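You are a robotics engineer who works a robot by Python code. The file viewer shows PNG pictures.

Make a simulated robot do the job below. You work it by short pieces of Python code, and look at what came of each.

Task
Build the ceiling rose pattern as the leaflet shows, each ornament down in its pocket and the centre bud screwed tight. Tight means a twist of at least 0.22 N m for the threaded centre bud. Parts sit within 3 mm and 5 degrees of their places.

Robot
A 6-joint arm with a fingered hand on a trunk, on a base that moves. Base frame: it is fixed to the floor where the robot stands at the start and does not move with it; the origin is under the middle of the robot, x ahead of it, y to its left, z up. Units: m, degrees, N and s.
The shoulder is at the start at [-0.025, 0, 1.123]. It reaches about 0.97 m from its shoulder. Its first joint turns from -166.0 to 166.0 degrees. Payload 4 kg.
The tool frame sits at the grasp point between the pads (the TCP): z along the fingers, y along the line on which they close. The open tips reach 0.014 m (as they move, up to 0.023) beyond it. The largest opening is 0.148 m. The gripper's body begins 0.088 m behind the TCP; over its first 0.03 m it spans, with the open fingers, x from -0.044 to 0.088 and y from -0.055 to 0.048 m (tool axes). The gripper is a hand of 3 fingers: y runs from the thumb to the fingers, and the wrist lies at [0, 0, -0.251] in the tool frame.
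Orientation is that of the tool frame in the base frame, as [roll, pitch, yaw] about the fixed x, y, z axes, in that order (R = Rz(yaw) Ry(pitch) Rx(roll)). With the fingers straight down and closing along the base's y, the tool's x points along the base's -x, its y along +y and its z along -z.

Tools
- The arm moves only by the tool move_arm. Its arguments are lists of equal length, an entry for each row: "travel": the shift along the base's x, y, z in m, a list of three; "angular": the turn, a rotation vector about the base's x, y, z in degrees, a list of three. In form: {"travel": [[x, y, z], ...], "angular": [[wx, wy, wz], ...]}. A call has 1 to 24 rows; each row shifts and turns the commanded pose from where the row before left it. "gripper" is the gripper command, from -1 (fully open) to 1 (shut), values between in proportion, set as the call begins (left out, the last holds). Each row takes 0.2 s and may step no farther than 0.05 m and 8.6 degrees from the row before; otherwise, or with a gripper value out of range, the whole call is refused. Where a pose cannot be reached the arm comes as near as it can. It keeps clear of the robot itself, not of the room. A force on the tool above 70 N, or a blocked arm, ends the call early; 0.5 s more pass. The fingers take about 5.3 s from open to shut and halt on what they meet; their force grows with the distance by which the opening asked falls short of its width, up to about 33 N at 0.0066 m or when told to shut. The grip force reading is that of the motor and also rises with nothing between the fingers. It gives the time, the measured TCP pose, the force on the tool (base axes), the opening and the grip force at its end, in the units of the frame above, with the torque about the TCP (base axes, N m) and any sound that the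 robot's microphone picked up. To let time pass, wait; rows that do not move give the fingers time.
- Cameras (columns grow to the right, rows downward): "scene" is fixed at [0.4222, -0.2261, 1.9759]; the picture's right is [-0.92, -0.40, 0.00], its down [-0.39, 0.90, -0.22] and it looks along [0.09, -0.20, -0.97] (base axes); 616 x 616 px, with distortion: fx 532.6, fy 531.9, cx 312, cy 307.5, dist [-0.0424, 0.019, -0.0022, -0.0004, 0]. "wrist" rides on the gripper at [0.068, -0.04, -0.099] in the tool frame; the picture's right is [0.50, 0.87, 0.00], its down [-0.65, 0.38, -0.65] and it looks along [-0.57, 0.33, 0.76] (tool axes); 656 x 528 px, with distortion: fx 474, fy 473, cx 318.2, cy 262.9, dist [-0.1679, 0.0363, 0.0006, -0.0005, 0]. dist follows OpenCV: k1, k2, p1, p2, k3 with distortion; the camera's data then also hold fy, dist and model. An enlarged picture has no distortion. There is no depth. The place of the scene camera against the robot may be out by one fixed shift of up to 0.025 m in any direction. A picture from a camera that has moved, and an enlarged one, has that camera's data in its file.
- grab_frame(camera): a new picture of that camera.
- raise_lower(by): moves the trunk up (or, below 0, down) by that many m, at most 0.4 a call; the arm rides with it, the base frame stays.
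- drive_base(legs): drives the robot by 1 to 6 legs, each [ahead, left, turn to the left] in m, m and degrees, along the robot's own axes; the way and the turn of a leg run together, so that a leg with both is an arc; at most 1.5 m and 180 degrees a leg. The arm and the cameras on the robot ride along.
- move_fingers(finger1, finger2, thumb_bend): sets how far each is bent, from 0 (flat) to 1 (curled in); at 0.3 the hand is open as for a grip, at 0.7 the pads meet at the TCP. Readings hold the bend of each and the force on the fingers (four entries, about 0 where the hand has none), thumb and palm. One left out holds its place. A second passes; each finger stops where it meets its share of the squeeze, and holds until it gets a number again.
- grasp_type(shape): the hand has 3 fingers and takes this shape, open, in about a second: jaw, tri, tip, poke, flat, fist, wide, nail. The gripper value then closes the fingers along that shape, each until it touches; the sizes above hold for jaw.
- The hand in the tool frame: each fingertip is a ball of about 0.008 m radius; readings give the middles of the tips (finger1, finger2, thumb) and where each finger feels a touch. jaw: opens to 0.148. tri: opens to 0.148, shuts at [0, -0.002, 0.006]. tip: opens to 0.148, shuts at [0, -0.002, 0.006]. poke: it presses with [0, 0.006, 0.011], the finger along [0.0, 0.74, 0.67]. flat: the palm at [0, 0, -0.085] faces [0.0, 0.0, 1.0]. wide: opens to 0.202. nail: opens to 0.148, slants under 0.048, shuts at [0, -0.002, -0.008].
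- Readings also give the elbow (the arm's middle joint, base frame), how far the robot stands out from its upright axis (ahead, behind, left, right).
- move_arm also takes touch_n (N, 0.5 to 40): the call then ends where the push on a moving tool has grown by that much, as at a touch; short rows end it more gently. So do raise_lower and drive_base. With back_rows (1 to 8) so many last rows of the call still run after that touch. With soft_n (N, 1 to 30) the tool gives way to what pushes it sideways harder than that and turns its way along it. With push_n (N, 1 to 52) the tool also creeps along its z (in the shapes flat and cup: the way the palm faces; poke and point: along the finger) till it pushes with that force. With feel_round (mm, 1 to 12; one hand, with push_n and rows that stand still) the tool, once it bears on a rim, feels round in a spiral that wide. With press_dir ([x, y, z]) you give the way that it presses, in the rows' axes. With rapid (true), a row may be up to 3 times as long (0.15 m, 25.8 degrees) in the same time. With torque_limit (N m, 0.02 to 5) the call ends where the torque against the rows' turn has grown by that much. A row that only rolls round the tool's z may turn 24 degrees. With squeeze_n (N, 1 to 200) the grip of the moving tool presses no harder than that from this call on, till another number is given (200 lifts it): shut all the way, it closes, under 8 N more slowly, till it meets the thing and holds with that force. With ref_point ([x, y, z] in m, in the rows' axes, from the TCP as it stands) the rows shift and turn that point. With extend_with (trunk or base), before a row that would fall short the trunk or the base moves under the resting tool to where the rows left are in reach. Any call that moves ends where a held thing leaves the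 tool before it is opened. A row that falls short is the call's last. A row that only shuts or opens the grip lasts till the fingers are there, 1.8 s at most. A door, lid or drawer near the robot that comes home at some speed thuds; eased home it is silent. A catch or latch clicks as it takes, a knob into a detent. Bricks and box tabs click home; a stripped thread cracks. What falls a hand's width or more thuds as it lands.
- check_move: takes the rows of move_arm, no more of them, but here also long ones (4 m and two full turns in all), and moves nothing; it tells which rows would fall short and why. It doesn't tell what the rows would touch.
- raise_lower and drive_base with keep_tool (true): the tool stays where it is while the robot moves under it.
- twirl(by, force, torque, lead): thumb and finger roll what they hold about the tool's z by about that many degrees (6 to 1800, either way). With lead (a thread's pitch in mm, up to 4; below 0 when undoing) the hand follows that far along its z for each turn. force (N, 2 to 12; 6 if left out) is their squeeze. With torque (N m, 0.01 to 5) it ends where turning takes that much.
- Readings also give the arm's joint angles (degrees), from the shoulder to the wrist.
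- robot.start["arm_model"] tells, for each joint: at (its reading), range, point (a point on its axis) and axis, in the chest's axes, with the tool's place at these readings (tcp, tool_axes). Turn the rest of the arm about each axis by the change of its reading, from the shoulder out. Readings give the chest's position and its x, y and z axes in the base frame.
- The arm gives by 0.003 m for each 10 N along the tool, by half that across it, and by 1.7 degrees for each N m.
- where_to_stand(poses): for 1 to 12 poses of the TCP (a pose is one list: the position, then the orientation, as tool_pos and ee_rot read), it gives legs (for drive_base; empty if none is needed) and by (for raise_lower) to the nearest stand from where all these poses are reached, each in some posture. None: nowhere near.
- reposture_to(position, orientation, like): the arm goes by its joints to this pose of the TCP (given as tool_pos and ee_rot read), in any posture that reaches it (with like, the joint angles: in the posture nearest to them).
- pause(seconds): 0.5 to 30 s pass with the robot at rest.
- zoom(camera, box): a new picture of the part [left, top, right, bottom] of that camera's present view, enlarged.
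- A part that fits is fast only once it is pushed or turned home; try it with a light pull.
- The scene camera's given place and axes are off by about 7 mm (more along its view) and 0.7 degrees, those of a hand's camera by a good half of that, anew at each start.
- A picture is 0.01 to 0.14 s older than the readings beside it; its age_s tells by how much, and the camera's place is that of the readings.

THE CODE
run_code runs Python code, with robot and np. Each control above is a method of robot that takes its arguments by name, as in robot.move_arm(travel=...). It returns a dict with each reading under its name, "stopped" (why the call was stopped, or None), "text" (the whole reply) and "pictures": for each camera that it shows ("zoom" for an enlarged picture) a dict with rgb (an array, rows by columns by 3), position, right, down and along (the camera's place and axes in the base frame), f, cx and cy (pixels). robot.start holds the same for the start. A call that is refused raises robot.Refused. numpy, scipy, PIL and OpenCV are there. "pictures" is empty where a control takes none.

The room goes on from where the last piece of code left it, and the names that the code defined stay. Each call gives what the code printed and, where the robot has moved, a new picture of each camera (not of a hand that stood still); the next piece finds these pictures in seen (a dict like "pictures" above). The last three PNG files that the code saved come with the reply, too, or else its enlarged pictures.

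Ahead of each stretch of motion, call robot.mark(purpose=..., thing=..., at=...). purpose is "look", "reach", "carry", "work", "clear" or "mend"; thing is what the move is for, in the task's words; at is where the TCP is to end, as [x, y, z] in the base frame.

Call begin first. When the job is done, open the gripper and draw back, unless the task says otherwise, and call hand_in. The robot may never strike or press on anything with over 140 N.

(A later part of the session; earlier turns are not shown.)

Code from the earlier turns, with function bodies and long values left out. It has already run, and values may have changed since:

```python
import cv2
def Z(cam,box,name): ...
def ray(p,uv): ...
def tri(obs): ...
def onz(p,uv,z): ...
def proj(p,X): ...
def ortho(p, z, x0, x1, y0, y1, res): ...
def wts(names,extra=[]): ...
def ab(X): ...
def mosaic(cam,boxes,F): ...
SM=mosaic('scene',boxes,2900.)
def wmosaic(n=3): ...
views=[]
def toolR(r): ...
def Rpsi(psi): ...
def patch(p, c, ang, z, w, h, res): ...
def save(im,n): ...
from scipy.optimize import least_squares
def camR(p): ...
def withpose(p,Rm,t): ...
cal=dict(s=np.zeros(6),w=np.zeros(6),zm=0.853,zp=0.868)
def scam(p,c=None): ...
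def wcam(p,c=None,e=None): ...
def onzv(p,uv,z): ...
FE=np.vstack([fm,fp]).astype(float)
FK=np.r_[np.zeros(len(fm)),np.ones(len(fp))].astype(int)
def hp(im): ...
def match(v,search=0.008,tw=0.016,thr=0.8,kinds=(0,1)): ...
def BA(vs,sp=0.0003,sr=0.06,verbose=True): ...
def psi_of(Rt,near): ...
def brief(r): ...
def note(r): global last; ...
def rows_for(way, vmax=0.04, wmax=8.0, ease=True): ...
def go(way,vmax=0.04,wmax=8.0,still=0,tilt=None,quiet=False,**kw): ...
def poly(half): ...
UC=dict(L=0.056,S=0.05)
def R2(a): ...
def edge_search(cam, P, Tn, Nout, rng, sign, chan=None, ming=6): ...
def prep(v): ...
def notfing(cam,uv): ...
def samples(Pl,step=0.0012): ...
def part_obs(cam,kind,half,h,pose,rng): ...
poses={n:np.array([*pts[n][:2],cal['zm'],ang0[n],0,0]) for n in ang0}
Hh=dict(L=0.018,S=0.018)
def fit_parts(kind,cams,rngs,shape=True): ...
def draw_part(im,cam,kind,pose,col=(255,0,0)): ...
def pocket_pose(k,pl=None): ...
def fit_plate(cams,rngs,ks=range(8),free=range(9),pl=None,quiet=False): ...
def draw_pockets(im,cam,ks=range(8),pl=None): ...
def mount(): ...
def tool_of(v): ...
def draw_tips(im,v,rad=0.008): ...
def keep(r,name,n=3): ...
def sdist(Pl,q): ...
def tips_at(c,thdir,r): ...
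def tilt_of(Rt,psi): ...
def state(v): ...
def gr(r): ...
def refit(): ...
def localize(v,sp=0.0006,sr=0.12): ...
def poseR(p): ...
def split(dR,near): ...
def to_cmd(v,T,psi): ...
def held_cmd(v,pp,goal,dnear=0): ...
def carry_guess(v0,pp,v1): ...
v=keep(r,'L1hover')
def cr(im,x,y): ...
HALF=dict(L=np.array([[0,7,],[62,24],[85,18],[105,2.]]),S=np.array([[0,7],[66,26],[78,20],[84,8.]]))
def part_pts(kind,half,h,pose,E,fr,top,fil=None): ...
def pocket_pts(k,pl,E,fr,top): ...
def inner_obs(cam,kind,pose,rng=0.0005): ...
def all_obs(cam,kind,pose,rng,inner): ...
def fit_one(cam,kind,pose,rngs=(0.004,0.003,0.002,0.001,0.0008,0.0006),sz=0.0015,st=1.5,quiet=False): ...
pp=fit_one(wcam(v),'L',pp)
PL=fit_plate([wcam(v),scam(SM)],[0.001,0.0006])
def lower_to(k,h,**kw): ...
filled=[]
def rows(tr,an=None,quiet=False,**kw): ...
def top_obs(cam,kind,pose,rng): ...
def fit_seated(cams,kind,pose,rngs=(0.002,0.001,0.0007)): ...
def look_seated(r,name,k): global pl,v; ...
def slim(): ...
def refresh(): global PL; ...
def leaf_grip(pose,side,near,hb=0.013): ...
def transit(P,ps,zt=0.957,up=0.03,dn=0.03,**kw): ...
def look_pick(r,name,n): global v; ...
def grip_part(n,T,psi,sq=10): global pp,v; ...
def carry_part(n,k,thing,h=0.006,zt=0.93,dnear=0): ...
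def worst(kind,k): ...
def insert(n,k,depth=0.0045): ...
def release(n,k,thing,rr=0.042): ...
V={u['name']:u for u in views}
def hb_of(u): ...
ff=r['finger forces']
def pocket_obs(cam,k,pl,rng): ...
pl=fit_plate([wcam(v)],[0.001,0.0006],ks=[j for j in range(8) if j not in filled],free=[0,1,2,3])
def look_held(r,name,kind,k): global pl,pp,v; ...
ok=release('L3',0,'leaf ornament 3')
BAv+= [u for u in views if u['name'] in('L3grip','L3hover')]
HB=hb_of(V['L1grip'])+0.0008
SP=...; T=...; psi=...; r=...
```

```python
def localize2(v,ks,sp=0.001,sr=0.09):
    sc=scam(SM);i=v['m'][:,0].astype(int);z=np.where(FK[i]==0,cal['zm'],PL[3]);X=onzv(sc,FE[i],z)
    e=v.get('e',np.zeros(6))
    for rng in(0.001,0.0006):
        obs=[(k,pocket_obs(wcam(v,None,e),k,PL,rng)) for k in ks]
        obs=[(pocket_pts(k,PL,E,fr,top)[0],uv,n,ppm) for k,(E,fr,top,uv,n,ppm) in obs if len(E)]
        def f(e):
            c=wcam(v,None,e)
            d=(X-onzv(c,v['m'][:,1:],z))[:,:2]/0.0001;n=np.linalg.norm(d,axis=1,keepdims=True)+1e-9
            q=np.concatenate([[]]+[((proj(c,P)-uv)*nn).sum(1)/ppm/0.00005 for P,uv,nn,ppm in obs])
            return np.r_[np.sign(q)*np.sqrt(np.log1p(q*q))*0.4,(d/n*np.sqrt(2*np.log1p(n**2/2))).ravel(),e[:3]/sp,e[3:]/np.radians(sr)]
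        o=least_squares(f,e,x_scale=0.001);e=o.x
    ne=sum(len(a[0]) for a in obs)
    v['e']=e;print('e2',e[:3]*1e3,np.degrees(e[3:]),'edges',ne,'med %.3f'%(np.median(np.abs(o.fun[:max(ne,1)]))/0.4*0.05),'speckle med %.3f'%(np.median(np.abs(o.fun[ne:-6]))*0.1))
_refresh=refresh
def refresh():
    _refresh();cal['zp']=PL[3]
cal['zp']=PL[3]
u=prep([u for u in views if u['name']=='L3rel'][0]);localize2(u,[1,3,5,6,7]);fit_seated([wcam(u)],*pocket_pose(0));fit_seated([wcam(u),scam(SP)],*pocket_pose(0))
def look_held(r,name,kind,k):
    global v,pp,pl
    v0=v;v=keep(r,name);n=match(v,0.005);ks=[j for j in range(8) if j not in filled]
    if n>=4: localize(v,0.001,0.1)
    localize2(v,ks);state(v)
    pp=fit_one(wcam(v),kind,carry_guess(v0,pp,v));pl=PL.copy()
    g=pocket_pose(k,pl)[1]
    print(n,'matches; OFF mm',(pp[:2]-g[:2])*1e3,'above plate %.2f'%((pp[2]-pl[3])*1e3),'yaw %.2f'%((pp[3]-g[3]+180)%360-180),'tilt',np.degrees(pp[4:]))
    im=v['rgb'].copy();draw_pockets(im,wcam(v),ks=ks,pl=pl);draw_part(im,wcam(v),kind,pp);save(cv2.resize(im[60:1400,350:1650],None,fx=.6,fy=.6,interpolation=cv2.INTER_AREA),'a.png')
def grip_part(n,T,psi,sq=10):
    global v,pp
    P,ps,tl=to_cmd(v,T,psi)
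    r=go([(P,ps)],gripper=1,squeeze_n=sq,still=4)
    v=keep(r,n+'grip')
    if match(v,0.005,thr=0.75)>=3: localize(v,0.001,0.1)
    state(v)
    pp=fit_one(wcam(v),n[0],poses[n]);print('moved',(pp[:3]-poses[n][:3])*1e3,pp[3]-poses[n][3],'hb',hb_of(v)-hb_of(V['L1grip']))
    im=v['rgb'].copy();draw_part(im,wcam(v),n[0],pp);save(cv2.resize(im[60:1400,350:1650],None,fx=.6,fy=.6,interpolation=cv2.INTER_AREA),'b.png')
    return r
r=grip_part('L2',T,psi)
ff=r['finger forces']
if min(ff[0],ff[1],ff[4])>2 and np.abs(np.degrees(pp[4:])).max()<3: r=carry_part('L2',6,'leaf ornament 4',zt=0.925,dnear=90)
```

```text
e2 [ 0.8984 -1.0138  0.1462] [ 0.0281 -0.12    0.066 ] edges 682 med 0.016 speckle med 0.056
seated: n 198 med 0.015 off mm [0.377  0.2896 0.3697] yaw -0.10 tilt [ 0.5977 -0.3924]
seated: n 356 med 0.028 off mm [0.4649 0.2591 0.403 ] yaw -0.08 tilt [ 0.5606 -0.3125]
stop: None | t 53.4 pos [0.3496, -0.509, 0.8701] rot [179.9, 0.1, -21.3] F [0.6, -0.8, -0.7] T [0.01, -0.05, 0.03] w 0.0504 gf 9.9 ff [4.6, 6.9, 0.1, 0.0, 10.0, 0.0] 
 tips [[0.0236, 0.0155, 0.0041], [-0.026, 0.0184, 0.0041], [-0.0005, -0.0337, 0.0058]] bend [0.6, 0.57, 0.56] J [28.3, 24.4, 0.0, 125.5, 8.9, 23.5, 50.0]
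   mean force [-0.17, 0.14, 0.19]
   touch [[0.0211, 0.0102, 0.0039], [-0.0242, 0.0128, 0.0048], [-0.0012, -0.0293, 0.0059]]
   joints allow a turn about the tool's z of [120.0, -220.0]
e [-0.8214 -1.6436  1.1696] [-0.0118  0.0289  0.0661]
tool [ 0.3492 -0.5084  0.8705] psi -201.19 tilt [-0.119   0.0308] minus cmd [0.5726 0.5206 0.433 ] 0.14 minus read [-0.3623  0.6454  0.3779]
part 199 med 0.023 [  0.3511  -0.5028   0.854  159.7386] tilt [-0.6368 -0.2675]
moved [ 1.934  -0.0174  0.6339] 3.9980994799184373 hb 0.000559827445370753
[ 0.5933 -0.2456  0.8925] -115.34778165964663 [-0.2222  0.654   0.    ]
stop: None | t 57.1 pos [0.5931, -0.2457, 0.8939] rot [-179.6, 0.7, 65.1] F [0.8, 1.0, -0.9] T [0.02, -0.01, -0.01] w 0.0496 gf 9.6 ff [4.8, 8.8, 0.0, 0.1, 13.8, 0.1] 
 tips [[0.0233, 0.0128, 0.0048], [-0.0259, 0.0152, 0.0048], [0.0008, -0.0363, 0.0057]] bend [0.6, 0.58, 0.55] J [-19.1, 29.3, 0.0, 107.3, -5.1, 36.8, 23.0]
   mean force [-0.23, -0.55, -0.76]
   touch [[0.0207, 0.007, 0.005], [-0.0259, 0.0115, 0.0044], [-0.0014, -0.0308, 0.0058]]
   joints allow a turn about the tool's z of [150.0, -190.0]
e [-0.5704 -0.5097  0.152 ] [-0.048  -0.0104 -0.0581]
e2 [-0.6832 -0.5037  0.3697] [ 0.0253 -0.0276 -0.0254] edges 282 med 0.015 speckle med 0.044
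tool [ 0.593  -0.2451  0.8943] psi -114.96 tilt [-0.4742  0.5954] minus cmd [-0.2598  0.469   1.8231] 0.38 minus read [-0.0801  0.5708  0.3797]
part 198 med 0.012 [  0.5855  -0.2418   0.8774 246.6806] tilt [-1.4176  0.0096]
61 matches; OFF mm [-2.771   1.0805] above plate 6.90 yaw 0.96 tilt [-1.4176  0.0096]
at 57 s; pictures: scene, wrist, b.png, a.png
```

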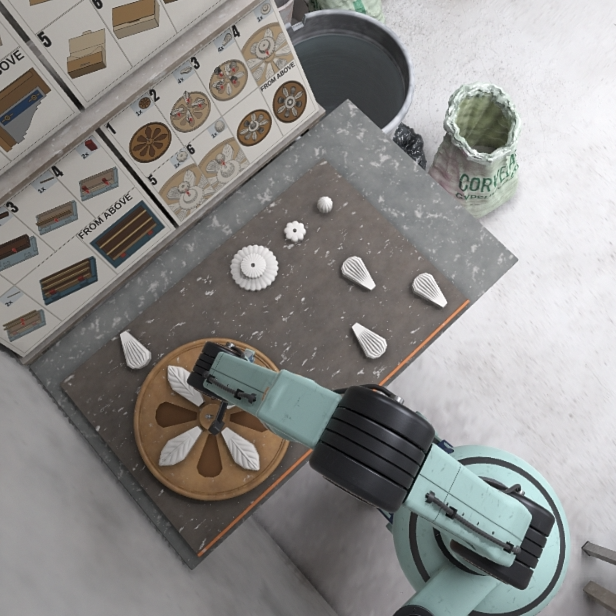

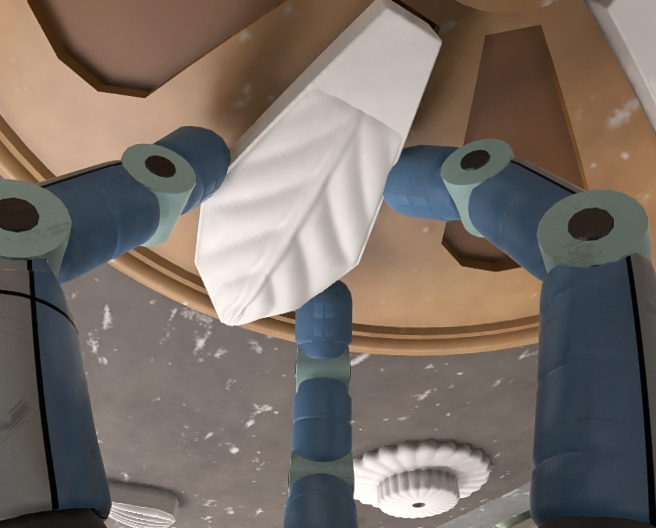

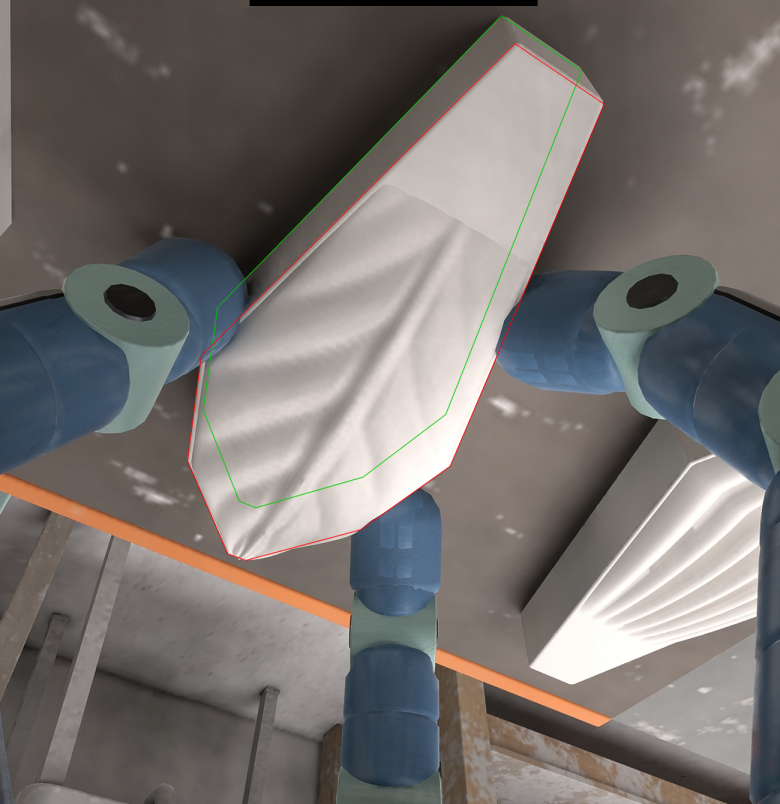

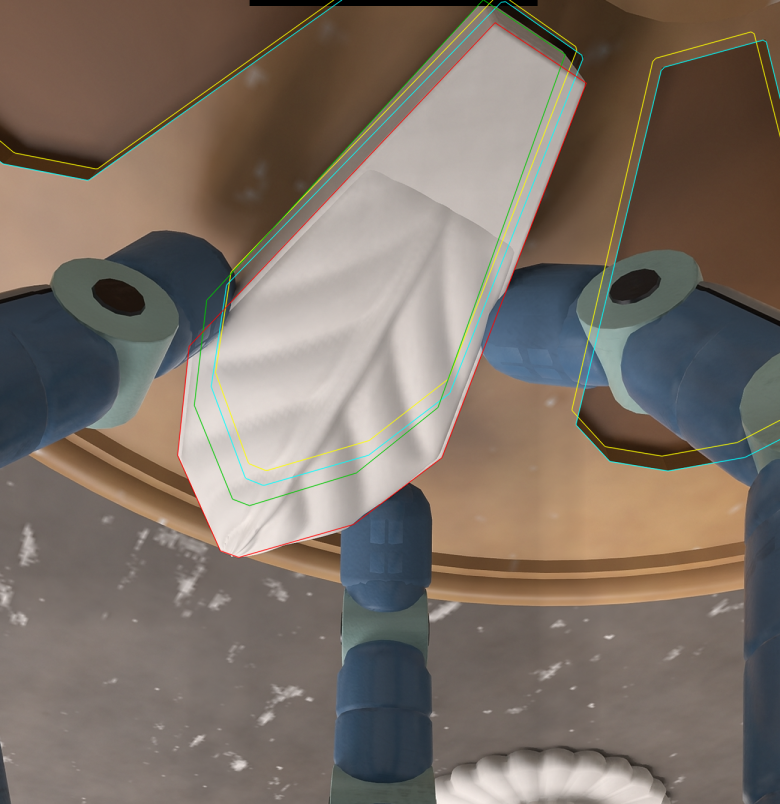

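```python
r=insert('L2',6)
```

```text
step [ 2.7044 -1.6242 -5.3836] -0.9594845343427494 [ 1.4173 -0.0333]
e [0.7582 0.4741 0.4566] [-0.0395  0.0041 -0.0164]
e2 [0.6486 0.4781 0.6558] [ 0.0308 -0.0189  0.017 ] edges 309 med 0.012 speckle med 0.041
tool [ 0.5959 -0.2466  0.8885] psi -116.02 tilt [1.1364 0.7052] minus cmd [-0.1215  0.6573  1.4431] 0.29 minus read [0.9626 0.735  0.0162]
part 199 med 0.012 [  0.5883  -0.2426   0.8717 245.6187] tilt [0.1971 0.1925]
58 matches; OFF mm [0.1088 0.2796] above plate 1.23 yaw -0.10 tilt [0.1971 0.1925]
worst 0.31 low 1.10
stop: stopped in row 7: the force on the tool changed by as much as was asked; the commanded pose now lies on the row's line, as far along as the tool got | t 60.1 pos [0.5953, -0.2463, 0.8838] rot [-178.9, -0.8, 64.1] F [0.0, -0.6, 0.1] T [0.01, 0.01, 0.04] w 0.0496 gf 10.1 ff [5.2, 8.3, 0.0, 0.0, 13.5, 0.0] 
 tips [[0.0233, 0.0128, 0.0048], [-0.0259, 0.0152, 0.0048], [0.0008, -0.0363, 0.0057]] bend [0.6, 0.58, 0.55] J [-18.0, 30.8, 0.0, 106.4, -2.2, 36.4, 20.6]
   touch [[0.0208, 0.0067, 0.0052], [-0.025, 0.0115, 0.0059], [-0.0019, -0.0308, 0.0061]]
   joints allow a turn about the tool's z of [150.0, -190.0]
   stopped in row 7 the force on the tool changed by as much as was asked; the commanded pose now lies on the row's line, as far along as the tool got
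e [ 1.0395 -0.9775  0.3766] [ 0.0001 -0.0906  0.0945]
e2 [ 0.9487 -0.9577  0.5586] [ 0.0619 -0.109   0.1207] edges 279 med 0.013 speckle med 0.040
tool [ 0.5961 -0.2468  0.8846] psi -115.99 tilt [1.24   0.6765] minus cmd [ 0.8472 -0.4963  0.8093] -0.09 minus read [ 0.8472 -0.4963  0.8093]
part 201 med 0.011 [  0.5887  -0.2426   0.868  245.6428] tilt [ 1.5151 -0.6709]
58 matches; OFF mm [0.4656 0.2541] above plate -2.45 yaw -0.08 tilt [ 1.5151 -0.6709]
at 60 s; pictures: scene, wrist, a.png
```

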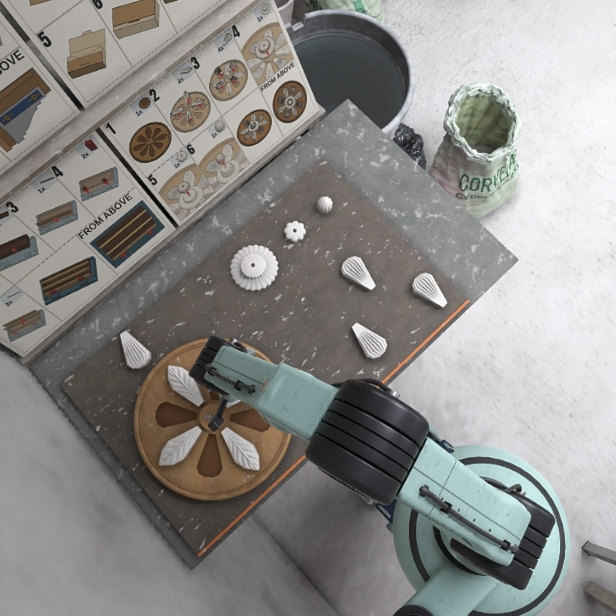

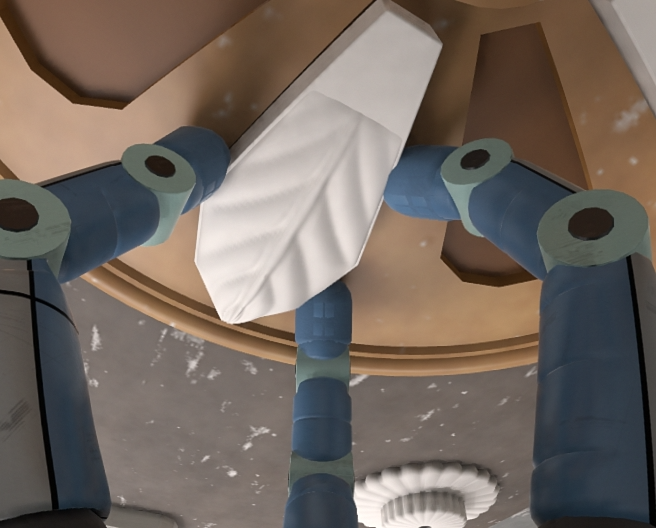

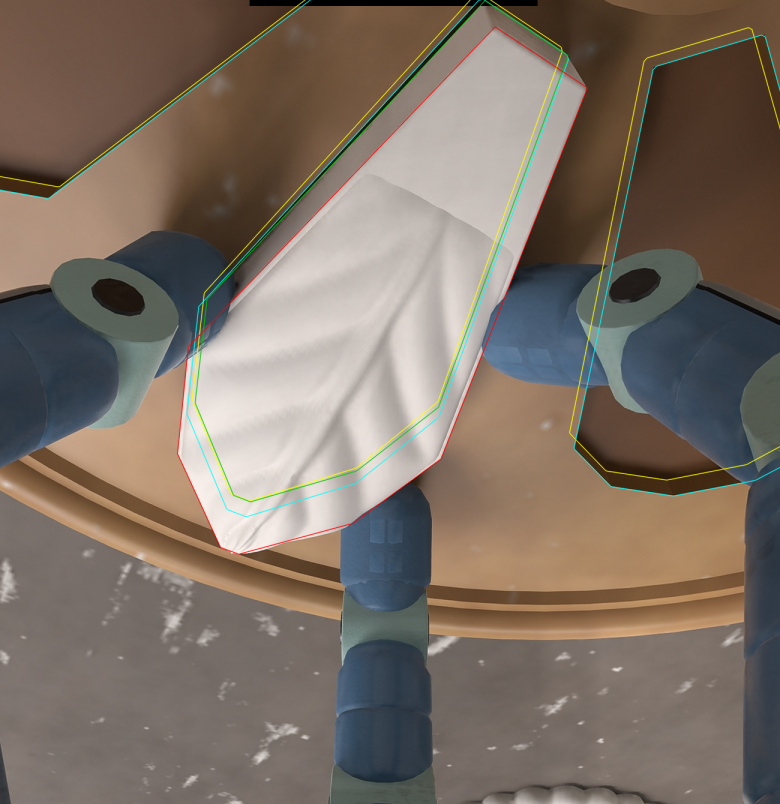

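```python
r=rows([[-0.0005,-0.0004,-0.0003],[0,0,-0.0005],[0,0,0]]);look_held(r,'L2in','L',6);print(worst('L',6))
```

```text
stop: None | t 60.9 pos [0.5942, -0.2479, 0.8837] rot [-179.0, -0.6, 64.0] F [0.8, -0.5, 1.3] T [-0.07, -0.01, 0.02] w 0.0499 gf 9.9 ff [4.5, 10.9, 0.0, 0.0, 13.6, 0.0] 
 tips [[0.0233, 0.0128, 0.0048], [-0.026, 0.0167, 0.0051], [0.0008, -0.0363, 0.0057]] bend [0.6, 0.58, 0.55] J [-18.0, 30.7, 0.0, 106.6, -2.5, 36.1, 20.8]
   touch [[0.0222, 0.0068, 0.0051], [-0.0249, 0.0119, 0.007], [-0.0006, -0.0311, 0.0062]]
   joints allow a turn about the tool's z of [150.0, -190.0]
e [1.3053 0.1168 0.4197] [ 0.0103 -0.0372 -0.058 ]
e2 [1.2435 0.1363 0.5547] [ 0.0552 -0.0512 -0.041 ] edges 284 med 0.010 speckle med 0.035
tool [ 0.5955 -0.2472  0.8841] psi -115.97 tilt [1.0576 0.6413] minus cmd [ 0.7416 -0.5178  1.149 ] -0.07 minus read [1.3416 0.6822 0.449 ]
part 173 med 0.034 [  0.5885  -0.2436   0.8675 246.2117] tilt [-0.2629 -2.1338]
56 matches; OFF mm [ 0.2422 -0.763 ] above plate -2.99 yaw 0.49 tilt [-0.2629 -2.1338]
(np.float64(1.110226159706889), np.float64(-3.9468370243718187))
at 61 s; pictures: scene, wrist, a.png
```

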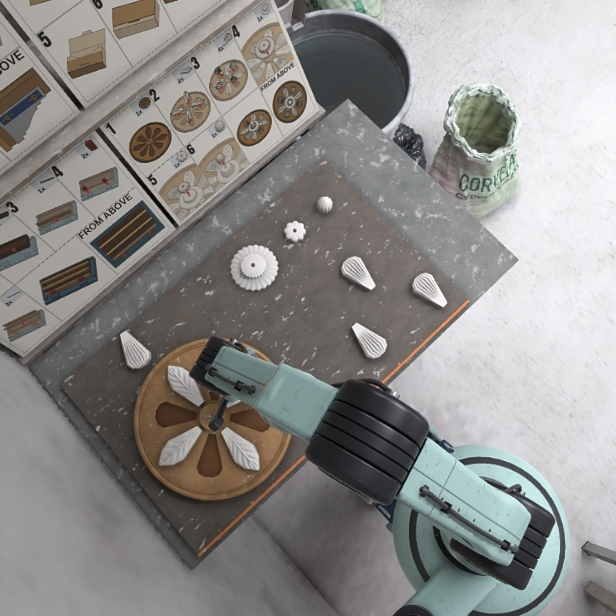

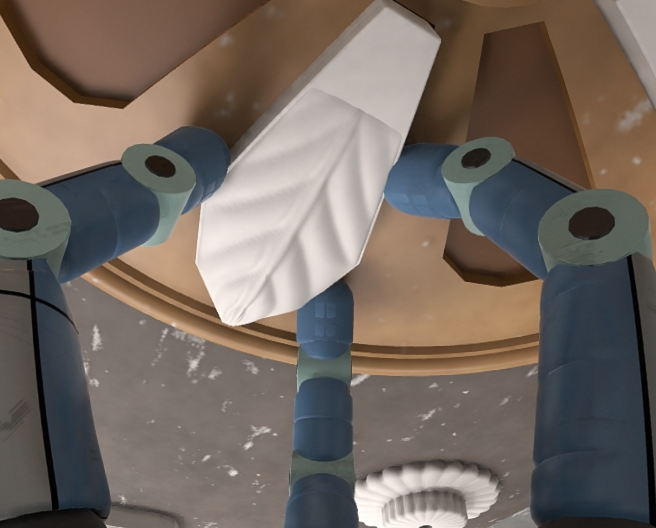

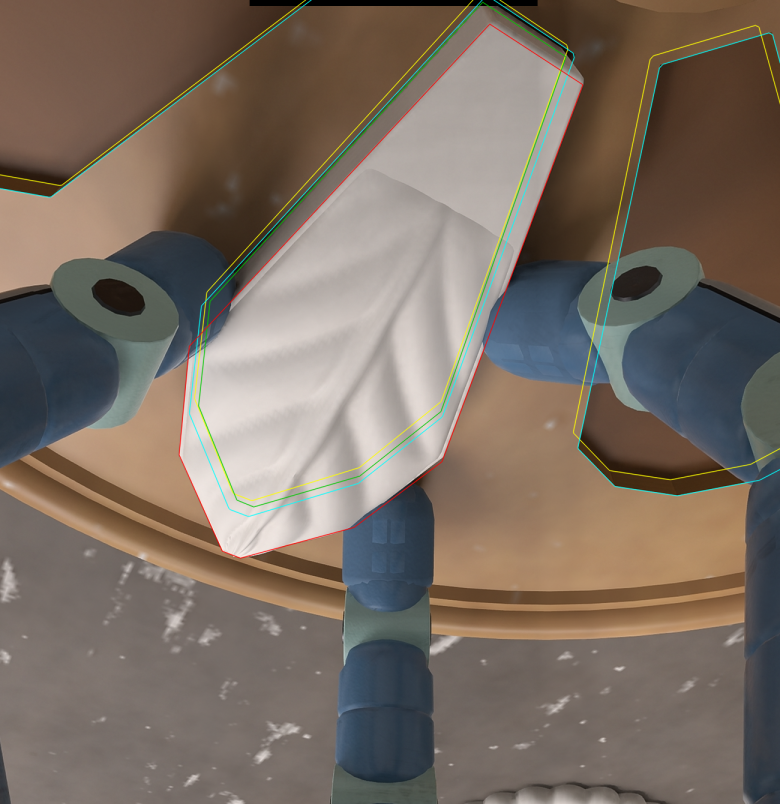

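```python
def look_seated(r,name,k):
    global v,pl
    v=keep(r,name);n=match(v,0.005)
    if k not in filled: filled.append(k)
    if n>=4: localize(v,0.001,0.1)
    localize2(v,[j for j in range(8) if j not in filled]);state(v)
    kind,g=pocket_pose(k)
    im=v['rgb'].copy();draw_part(im,wcam(v),kind,g);save(cv2.resize(im[60:1400,350:1650],None,fx=.6,fy=.6,interpolation=cv2.INTER_AREA),'a.png')
ok=release('L2',6,'leaf ornament 4');print(ok)
u=V['L1lo'];tp,Rt=tool_of(u);c=wcam(u)
for nm,uv,ang,sg in [('f1 dip',(1580,472),30,-1),('th dip',(482,528),-90,1)]:
    o,d=ray(c,uv);o=Rt.inv().apply(o-tp);d=Rt.inv().apply(d);er=np.r_[R2(ang)[:,0],0];en=np.r_[R2(ang)[:,1],0]
    X=o+d*(sg*0.0095-o@en)/(d@en);print(nm,X@er,X[2])
u=V['L1grip'];tp,Rt=tool_of(u);c=wcam(u)
for nm,uv,ang,sg in [('f1 dip',(1465,543),30,-1),('th dip',(566,563),-90,1)]:
    o,d=ray(c,uv);o=Rt.inv().apply(o-tp);d=Rt.inv().apply(d);er=np.r_[R2(ang)[:,0],0];en=np.r_[R2(ang)[:,1],0]
    X=o+d*(sg*0.0095-o@en)/(d@en);print(nm,X@er,X[2])
save(patch(scam(SM),poses['S4'][:2],poses['S4'][3],cal['zm']+0.016,0.16,0.12,0.0002),'b.png')
print(poses['S4'],np.linalg.norm(poses['S4'][:2]-PL[:2]),R2(-poses['S4'][3])@(PL[:2]-poses['S4'][:2]))
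```

```text
stop: None | t 62.8 pos [0.5951, -0.2462, 0.8866] rot [-178.9, -0.6, 64.0] F [-0.2, 0.4, 0.6] T [0.02, 0.02, -0.01] w 0.0699 gf 0.1 ff [0.0, 0.2, 0.0, 0.0, 0.0, 0.0] 
 tips [[0.0362, 0.0212, 0.0061], [-0.0408, 0.0232, 0.0063], [-0.0001, -0.0424, 0.0062]] bend [0.52, 0.49, 0.52] J [-18.1, 30.5, 0.0, 106.6, -2.4, 36.5, 20.9]
   joints allow a turn about the tool's z of [150.0, -190.0]
e [ 0.3771 -0.5584 -0.7056] [-0.0121 -0.0895 -0.0396]
e2 [ 0.291  -0.5414 -0.5097] [ 0.0545 -0.105  -0.0151] edges 267 med 0.015 speckle med 0.043
tool [ 0.5951 -0.2467  0.8861] psi -115.99 tilt [1.0908 0.7117] minus cmd [ 0.3061 -0.0388  0.6281] -0.09 minus read [ 0.0061 -0.5388 -0.4719]
seated: n 185 med 0.009 off mm [-0.4692 -0.0417  0.0261] yaw -0.05 tilt [ 0.0517 -0.1053]
True
f1 dip 0.055791442647085285 -0.014365322358351224
th dip 0.04860888368856727 -0.017593302063132213
f1 dip 0.04659043280380202 -0.01674958063487321
th dip 0.0423557305816472 -0.01711093977708246
[  0.8322  -0.2209   0.8534 154.8939  -0.      -0.    ] 0.21549304097408925 [0.2129 0.0333]
at 63 s; pictures: scene, wrist, a.png, b.png
```

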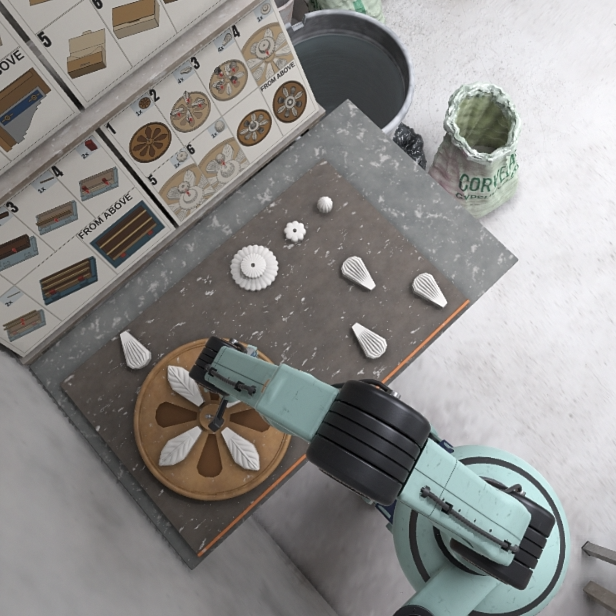

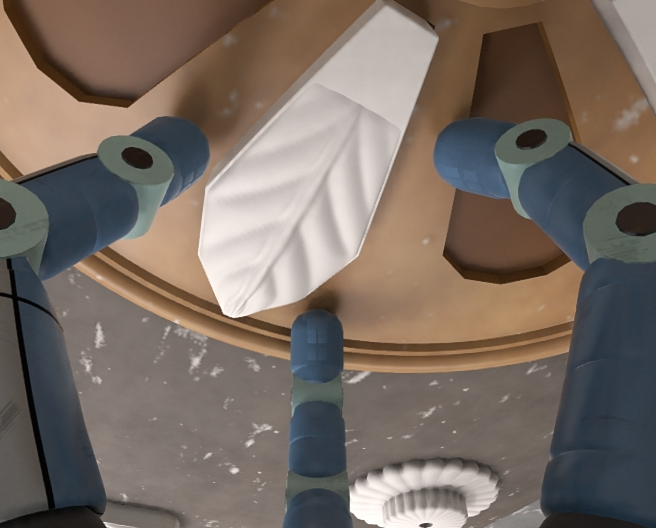

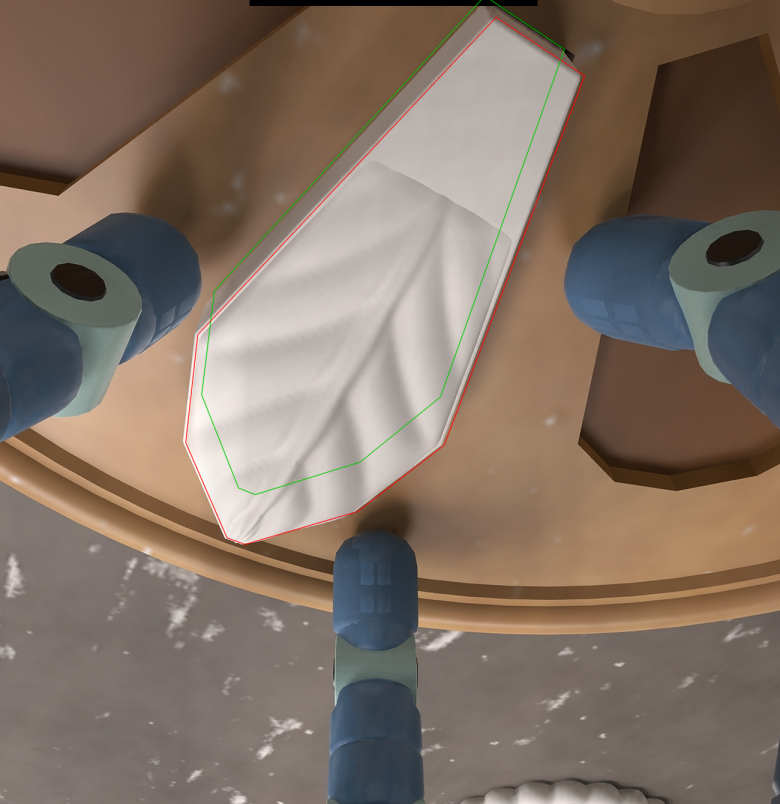

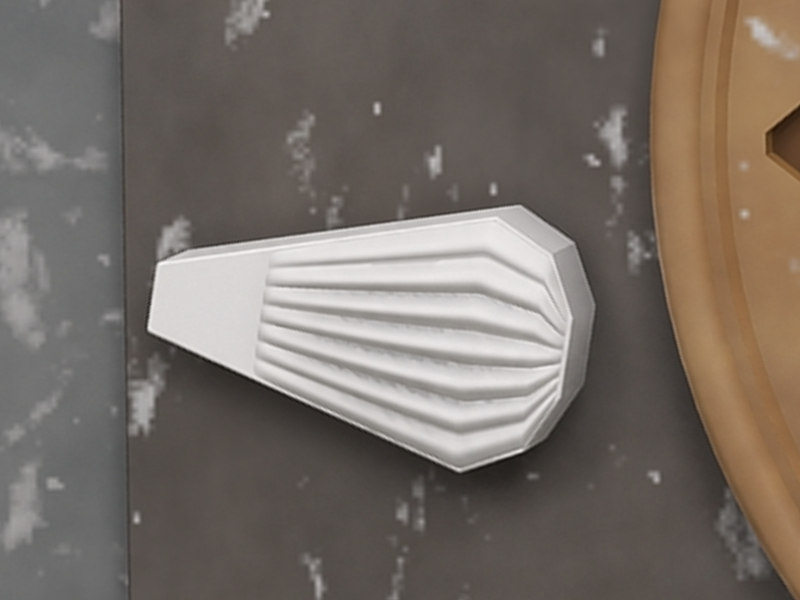

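```python
poses['S4'][3]=147.5;poses['S4'][:2]+=R2(155)@np.array([0,-0.006])
poses['S4']=fit_one(scam(SM),'S',poses['S4'],rngs=(0.004,0.003,0.002,0.0012),sz=1e-6,st=1e-4)
for n in('S1','S2','S3'): fit_one(scam(SM),'S',poses[n],rngs=(0.002,0.0012),sz=1e-6,st=1e-4)
Ps=poly(HALF['S']);Pl=poly(HALF['L'])
pc=R2(-poses['S4'][3])@(PL[:2]-poses['S4'][:2])+[UC['S'],0];print('plate centre in shell frame',pc)
def leafgap(q):
    q=q+[PL[6],0];return min(sdist(Pl,R2(s)@q-[PL[5],0])[0] for s in(45,-45))-0.008
for td in range(0,-61,-10):
    for rr in (0.032,0.033,0.034,0.035,0.036):
      for c0 in([0.06,0],[0.055,-0.004]):
        o=least_squares(lambda x:[sdist(Ps,q)[0]-0.008 for q in tips_at(x,td,rr)],c0)
        if np.abs(o.fun).max()<0.0006:
            Q=tips_at(o.x,td,rr);C=[sdist(Ps,q)[1] for q in Q]
            print(td,rr,o.x*1e3,'contacts',[list(np.round(c*1e3).astype(int).tolist()) for c in C],'normals',[int(np.degrees(np.arctan2(*(q-c)[::-1]))) for q,c in zip(Q,C)],'rim %.1f'%(min(np.linalg.norm(q-pc) for q in Q)*1e3-163),'leaf %.1f'%(min(leafgap(q) for q in Q)*1e3));break
```

```text
part 119 med 0.037 [  0.8355  -0.215    0.8534 146.4055] tilt [0. 0.]
part 175 med 0.016 [  0.4733  -0.5587   0.8534 -24.2437] tilt [-0.  0.]
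part 154 med 0.033 [  0.3197  -0.5828   0.8534 -24.2453] tilt [-0.  0.]
part 153 med 0.022 [  0.3896  -0.4277   0.8534 155.7313] tilt [ 0. -0.]
plate centre in shell frame [0.2552 0.0711]
0 0.032 [59.8715  0.    ] contacts [[84, 0], [46, 20], [46, -20]] normals [0, 106, -106] rim 15.1 leaf 8.8
-10 0.033 [59.6712 -1.4365] contacts [[84, -7], [51, 22], [41, -19]] normals [0, 106, -106] rim 17.8 leaf 7.0
-20 0.034 [57.9208 -2.8765] contacts [[83, -11], [54, 23], [34, -17]] normals [-26, 106, -106] rim 23.1 leaf 5.4
-30 0.036 [54.7968 -4.4566] contacts [[79, -19], [57, 23], [26, -14]] normals [-26, 106, -106] rim 30.3 leaf 3.3
-50 0.032 [24.2772 -4.2124] contacts [[47, -21], [38, 18], [0, -7]] normals [-106, 106, -159] rim 61.5 leaf 1.7
at 63 s; pictures: none, as the robot has not moved
```

```python
def shell_grip(pose,role,near,hb,td=0,c=(0.0595,0)):
    c=pose[:2]+R2(pose[3])@(np.array(c)-[UC['S'],0]);psi=pose[3]+td+dict(th=90,f2=-30,f1=-150)[role]
    return np.r_[c,pose[2]+hb+0.006],psi+360*np.round((near-psi)/360)
for n in('L1','L2','L3','L4'): poses.pop(n)
T,psi=shell_grip(poses['S3'],'th',-114,HB);P,ps,tl=to_cmd(v,T,psi);print(T,psi,P,ps,tl)
robot.mark(purpose='reach',thing='shell ornament 1',at=T.tolist())
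r=transit(P+[0,0,0.002],ps,zt=0.925,up=0.025,tilt=tl,still=1,gripper=gr(0.039));look_pick(r,'S3lo','S3');print(T,psi)
```

```text
[ 0.381  -0.4238  0.8707] -114.26876229427279 [ 0.3807 -0.4237  0.8701] -114.1809956545942 [-1.069  -0.7442 -0.    ]
stop: None | t 66.0 pos [0.3807, -0.4255, 0.8738] rot [-179.8, -0.2, 65.6] F [0.1, 0.3, -0.4] T [0.0, 0.02, -0.01] w 0.0627 gf 0.1 ff [0.1, 0.1, 0.0, 0.0, 0.0, 0.1] 
 tips [[0.0347, 0.0184, 0.006], [-0.0331, 0.0193, 0.006], [-0.0007, -0.0391, 0.0065]] bend [0.53, 0.53, 0.53] J [16.2, 20.1, 0.0, 132.8, 6.5, 19.9, -22.8]
   joints allow a turn about the tool's z of [190.0, -150.0]
e [-0.404  -0.3466 -0.6227] [-0.0653  0.017  -0.0092]
29
tool [ 0.381  -0.4256  0.8743] psi -114.42 tilt [0.1064 0.0065] minus cmd [ 0.332  -1.8606  2.2193] -0.24 minus read [ 0.2885 -0.1049  0.5156]
[ 0.381  -0.4238  0.8707] -114.26876229427279
at 66 s; pictures: scene, wrist, a.png
```

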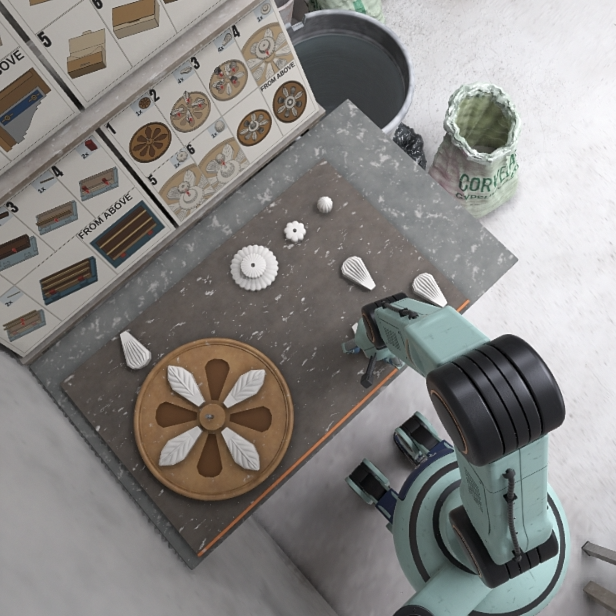

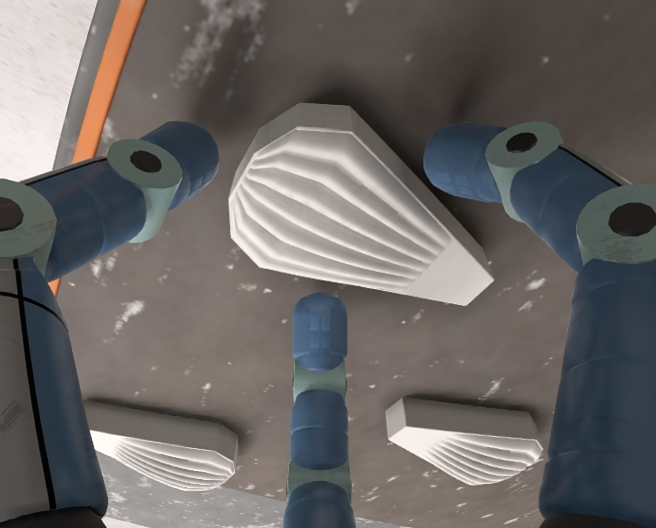

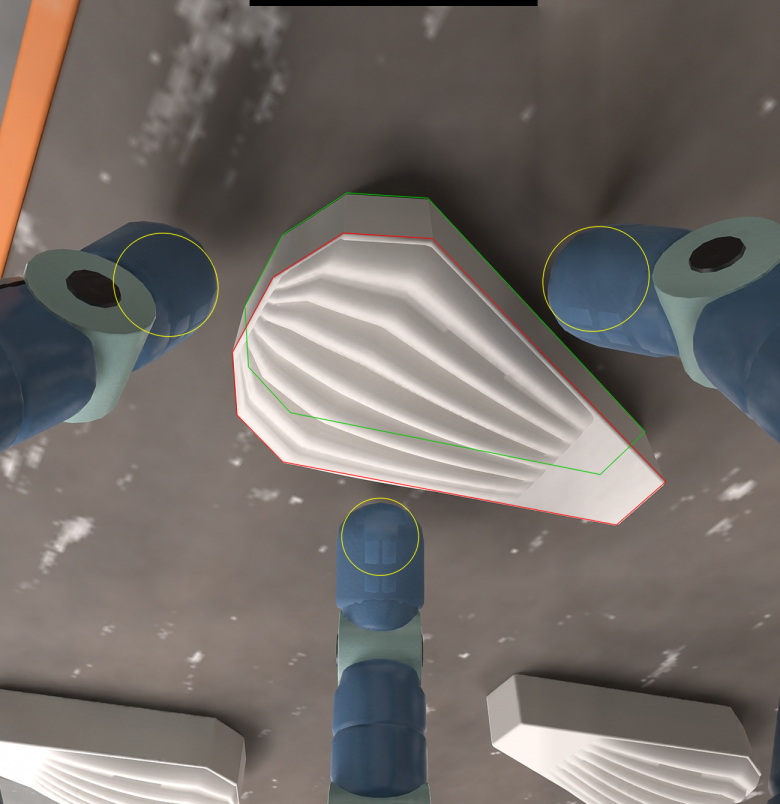

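```python
r=grip_part('S3',T,psi)
ff=r['finger forces']
if min(ff[0],ff[1],ff[4])>2 and np.abs(np.degrees(pp[4:])).max()<3: r=carry_part('S3',5,'shell ornament 1',zt=0.925,dnear=45)
```

```text
stop: None | t 67.3 pos [0.382, -0.4227, 0.8701] rot [-179.8, -0.2, 65.6] F [-0.1, 0.2, -0.2] T [0.0, 0.03, -0.02] w 0.0459 gf 10.0 ff [6.8, 7.5, 0.0, 0.0, 6.8, 0.1] 
 tips [[0.0276, 0.0147, 0.005], [-0.0245, 0.0141, 0.0047], [-0.0002, -0.0311, 0.0059]] bend [0.58, 0.59, 0.57] J [15.8, 20.7, 0.0, 133.1, 6.6, 19.0, -22.5]
   mean force [-0.07, 0.01, 0.22]
   touch [[0.0205, 0.0133, 0.0046], [-0.0189, 0.0134, 0.0063], [-0.0002, -0.025, 0.0046]]
   joints allow a turn about the tool's z of [190.0, -150.0]
e [ 0.3189 -1.0176  1.3356] [ 0.0172 -0.0561  0.0186]
tool [ 0.3813 -0.4228  0.8699] psi -114.41 tilt [0.1004 0.0264] minus cmd [ 0.6307 -0.8513  1.4343] -0.38 minus read [-0.7387 -0.0738 -0.1607]
part 198 med 0.028 [  0.39    -0.4256   0.8538 155.4155] tilt [ 0.4442 -0.4357]
moved [0.3361 2.0943 0.4319] -0.3156937040052128 hb -7.258456186542972e-06
[ 0.5379 -0.1937  0.8912] -68.72579724019872 [-0.6221 -0.0094 -0.    ]
stop: None | t 70.4 pos [0.5386, -0.1942, 0.8914] rot [-179.9, 0.4, 111.0] F [-0.2, 0.0, -1.1] T [0.01, 0.01, -0.01] w 0.0457 gf 9.7 ff [8.3, 9.0, 0.0, 0.0, 7.5, 0.1] 
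 tips [[0.0264, 0.0156, 0.0058], [-0.0255, 0.0137, 0.0059], [0.0001, -0.0293, 0.005]] bend [0.58, 0.59, 0.57] J [-25.0, 24.0, 0.0, 119.3, -7.1, 29.8, -15.0]
   mean force [-0.04, 0.43, -0.8]
   touch [[0.0213, 0.0135, 0.0047], [-0.0192, 0.0134, 0.006], [-0.0006, -0.0258, 0.0054]]
   joints allow a turn about the tool's z of [180.0, -150.0]
e [ 1.4094 -0.4816  1.3111] [ 0.013  -0.0902 -0.0659]
e2 [ 1.3706 -0.4812  1.3479] [ 0.0239 -0.0972 -0.0599] edges 294 med 0.010 speckle med 0.034
tool [ 0.5407 -0.194   0.8925] psi -69.05 tilt [-0.2401 -0.1298] minus cmd [ 2.8165 -0.3568  1.3295] -0.33 minus read [2.0735 0.1779 1.146 ]
part 193 med 0.035 [  0.5487  -0.1897   0.8767 200.1706] tilt [0.6508 0.7428]
50 matches; OFF mm [2.1299 0.8147] above plate 6.25 yaw -0.55 tilt [0.6508 0.7428]
at 70 s; pictures: scene, wrist, b.png, a.png
```

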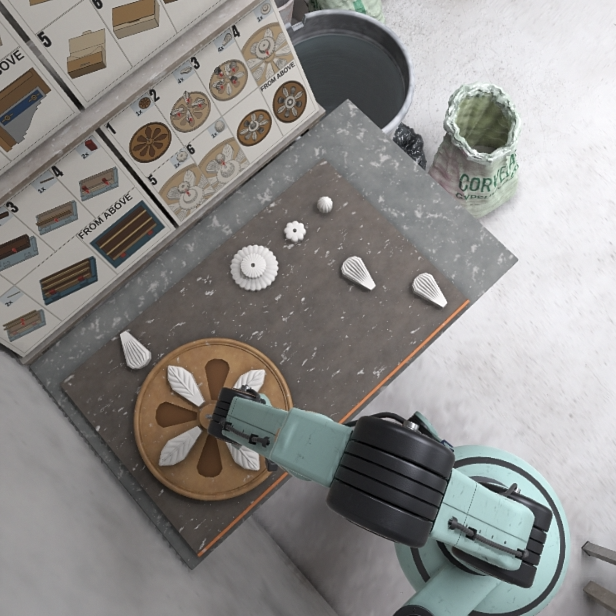

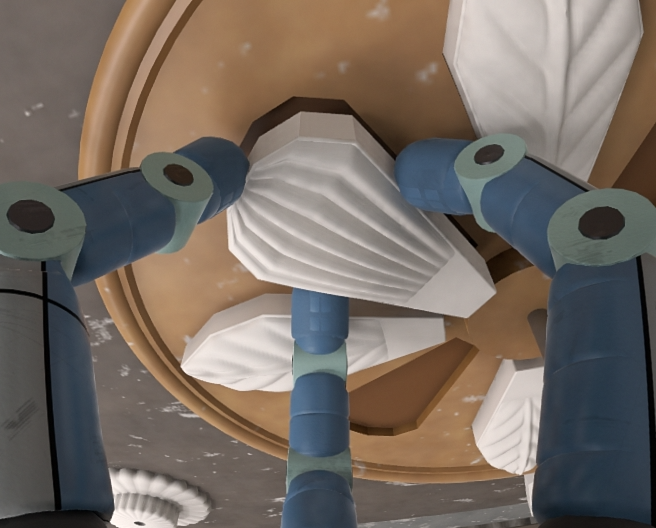

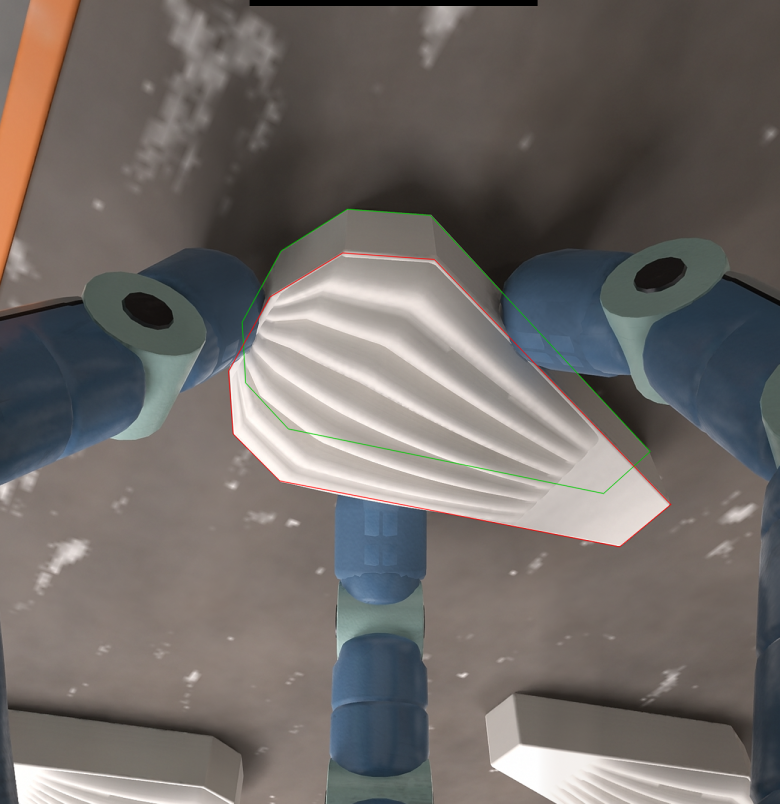

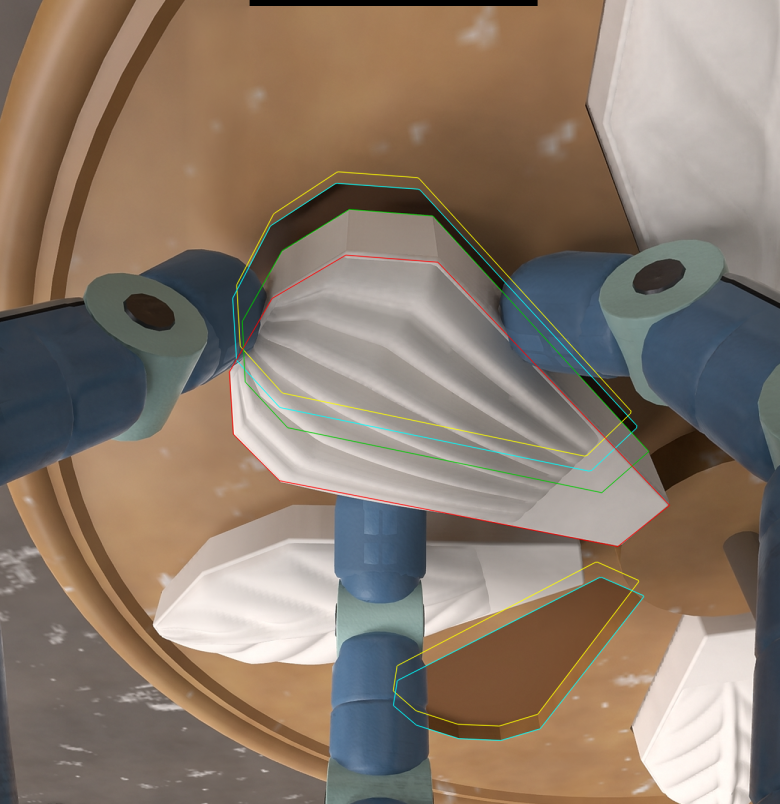

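```python
u=prep([u for u in views if u['name']=='S3lo'][0]);q=fit_one(wcam(u),'S',poses['S3']);print((q-poses['S3'])[:3]*1e3,(q-poses['S3'])[3])
def resid(c,kind,p):
    E,fr,top,uv,n,ppm=all_obs(c,kind,p,0.0006,True);d=((proj(c,part_pts(kind,HALF[kind],Hh[kind],p,E,fr,top)[0])-uv)*n).sum(1)/ppm*1e3
    print([(int(e),int(t),int(((E==e)&(top==t)).sum()),round(float(np.median(d[(E==e)&(top==t)])),2)) for e,t in sorted(set(zip(E,top)))])
resid(wcam(u),'S',poses['S3']);resid(wcam(u),'S',q);resid(wcam(v),'S',pp)
```

```text
part 251 med 0.036 [  0.3896  -0.4277   0.8535 155.8896] tilt [ 0.9357 -0.6223]
[ 0.0209 -0.0345  0.172 ] 0.15840404240765338
[(0, 0, 56, 0.07), (0, 2, 40, 0.4), (1, 0, 10, 0.2), (1, 2, 7, 0.25), (2, 0, 10, 0.17), (2, 2, 10, 0.22), (3, 0, 12, 0.04), (4, 1, 10, -0.01), (5, 1, 10, -0.08), (6, 1, 56, -0.18), (7, 1, 11, -0.23)]
[(0, 0, 56, -0.03), (0, 2, 56, 0.02), (1, 0, 10, -0.08), (1, 2, 10, -0.1), (2, 0, 10, 0.02), (2, 2, 10, -0.04), (3, 0, 12, -0.0), (4, 1, 10, 0.11), (5, 1, 10, -0.0), (6, 1, 56, -0.04), (7, 1, 11, -0.0)]
[(0, 0, 34, -0.0), (0, 2, 44, 0.03), (1, 0, 10, -0.04), (1, 2, 5, 0.05), (2, 0, 10, 0.0), (2, 2, 10, -0.29), (3, 0, 4, -0.0), (3, 2, 1, -0.01), (4, 1, 10, 0.09), (5, 1, 10, -0.01), (6, 1, 40, -0.02), (7, 1, 11, -0.03)]
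at 70 s; pictures: none, as the robot has not moved
```

```python
V={w['name']:w for w in views}
im=u['rgb'].copy();draw_part(im,wcam(u),'S',poses['S3']);save(cv2.resize(np.vstack([u['rgb'][360:680,720:1300],im[360:680,720:1300]]),None,fx=2,fy=2,interpolation=cv2.INTER_CUBIC),'a.png')
save(cv2.resize(np.vstack([u['rgb'][720:960,1150:1490],im[720:960,1150:1490]]),None,fx=3,fy=3,interpolation=cv2.INTER_CUBIC),'b.png')
for nm,n in [('L2lo','S2'),('L2lo','S3'),('L1lo','S1'),('L1hi','S1'),('L3lo','S1'),('S3lo','S1')]:
    print(nm,n);resid(wcam(prep(V[nm])),'S',poses[n])
```

```text
L2lo S2
[(0, 1, 15, -0.31), (3, 2, 2, 0.2), (4, 2, 1, 0.26), (5, 0, 7, 0.24), (5, 2, 5, 0.35), (6, 0, 56, 0.21), (6, 2, 32, 0.39), (7, 1, 11, -0.28)]
L2lo S3
[(3, 1, 2, -0.22), (4, 1, 10, -0.23), (5, 1, 10, -0.0), (6, 0, 28, 0.28), (6, 2, 30, 0.1)]
L1lo S1
[(0, 0, 32, 0.42), (0, 2, 34, 0.28), (1, 0, 10, 0.3), (1, 2, 9, 0.22), (2, 1, 10, 0.04)]
L1hi S1
[(0, 0, 34, 0.35), (0, 2, 27, 0.35), (1, 0, 10, 0.24), (1, 2, 10, 0.24), (2, 1, 10, 0.03), (3, 1, 12, -0.06), (4, 1, 8, -0.45), (5, 1, 10, -0.23), (6, 1, 29, -0.2), (7, 0, 9, -0.04)]
L3lo S1
[(0, 1, 15, -0.37), (5, 0, 4, 0.32), (6, 0, 56, 0.25), (6, 2, 8, 0.5), (7, 1, 11, -0.29)]
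S3lo S1
[(0, 1, 15, -0.21), (5, 0, 10, 0.08), (6, 0, 56, 0.27), (6, 2, 3, 0.52), (7, 0, 11, 0.37), (7, 2, 11, 0.2)]
at 70 s; pictures: a.png, b.png
```

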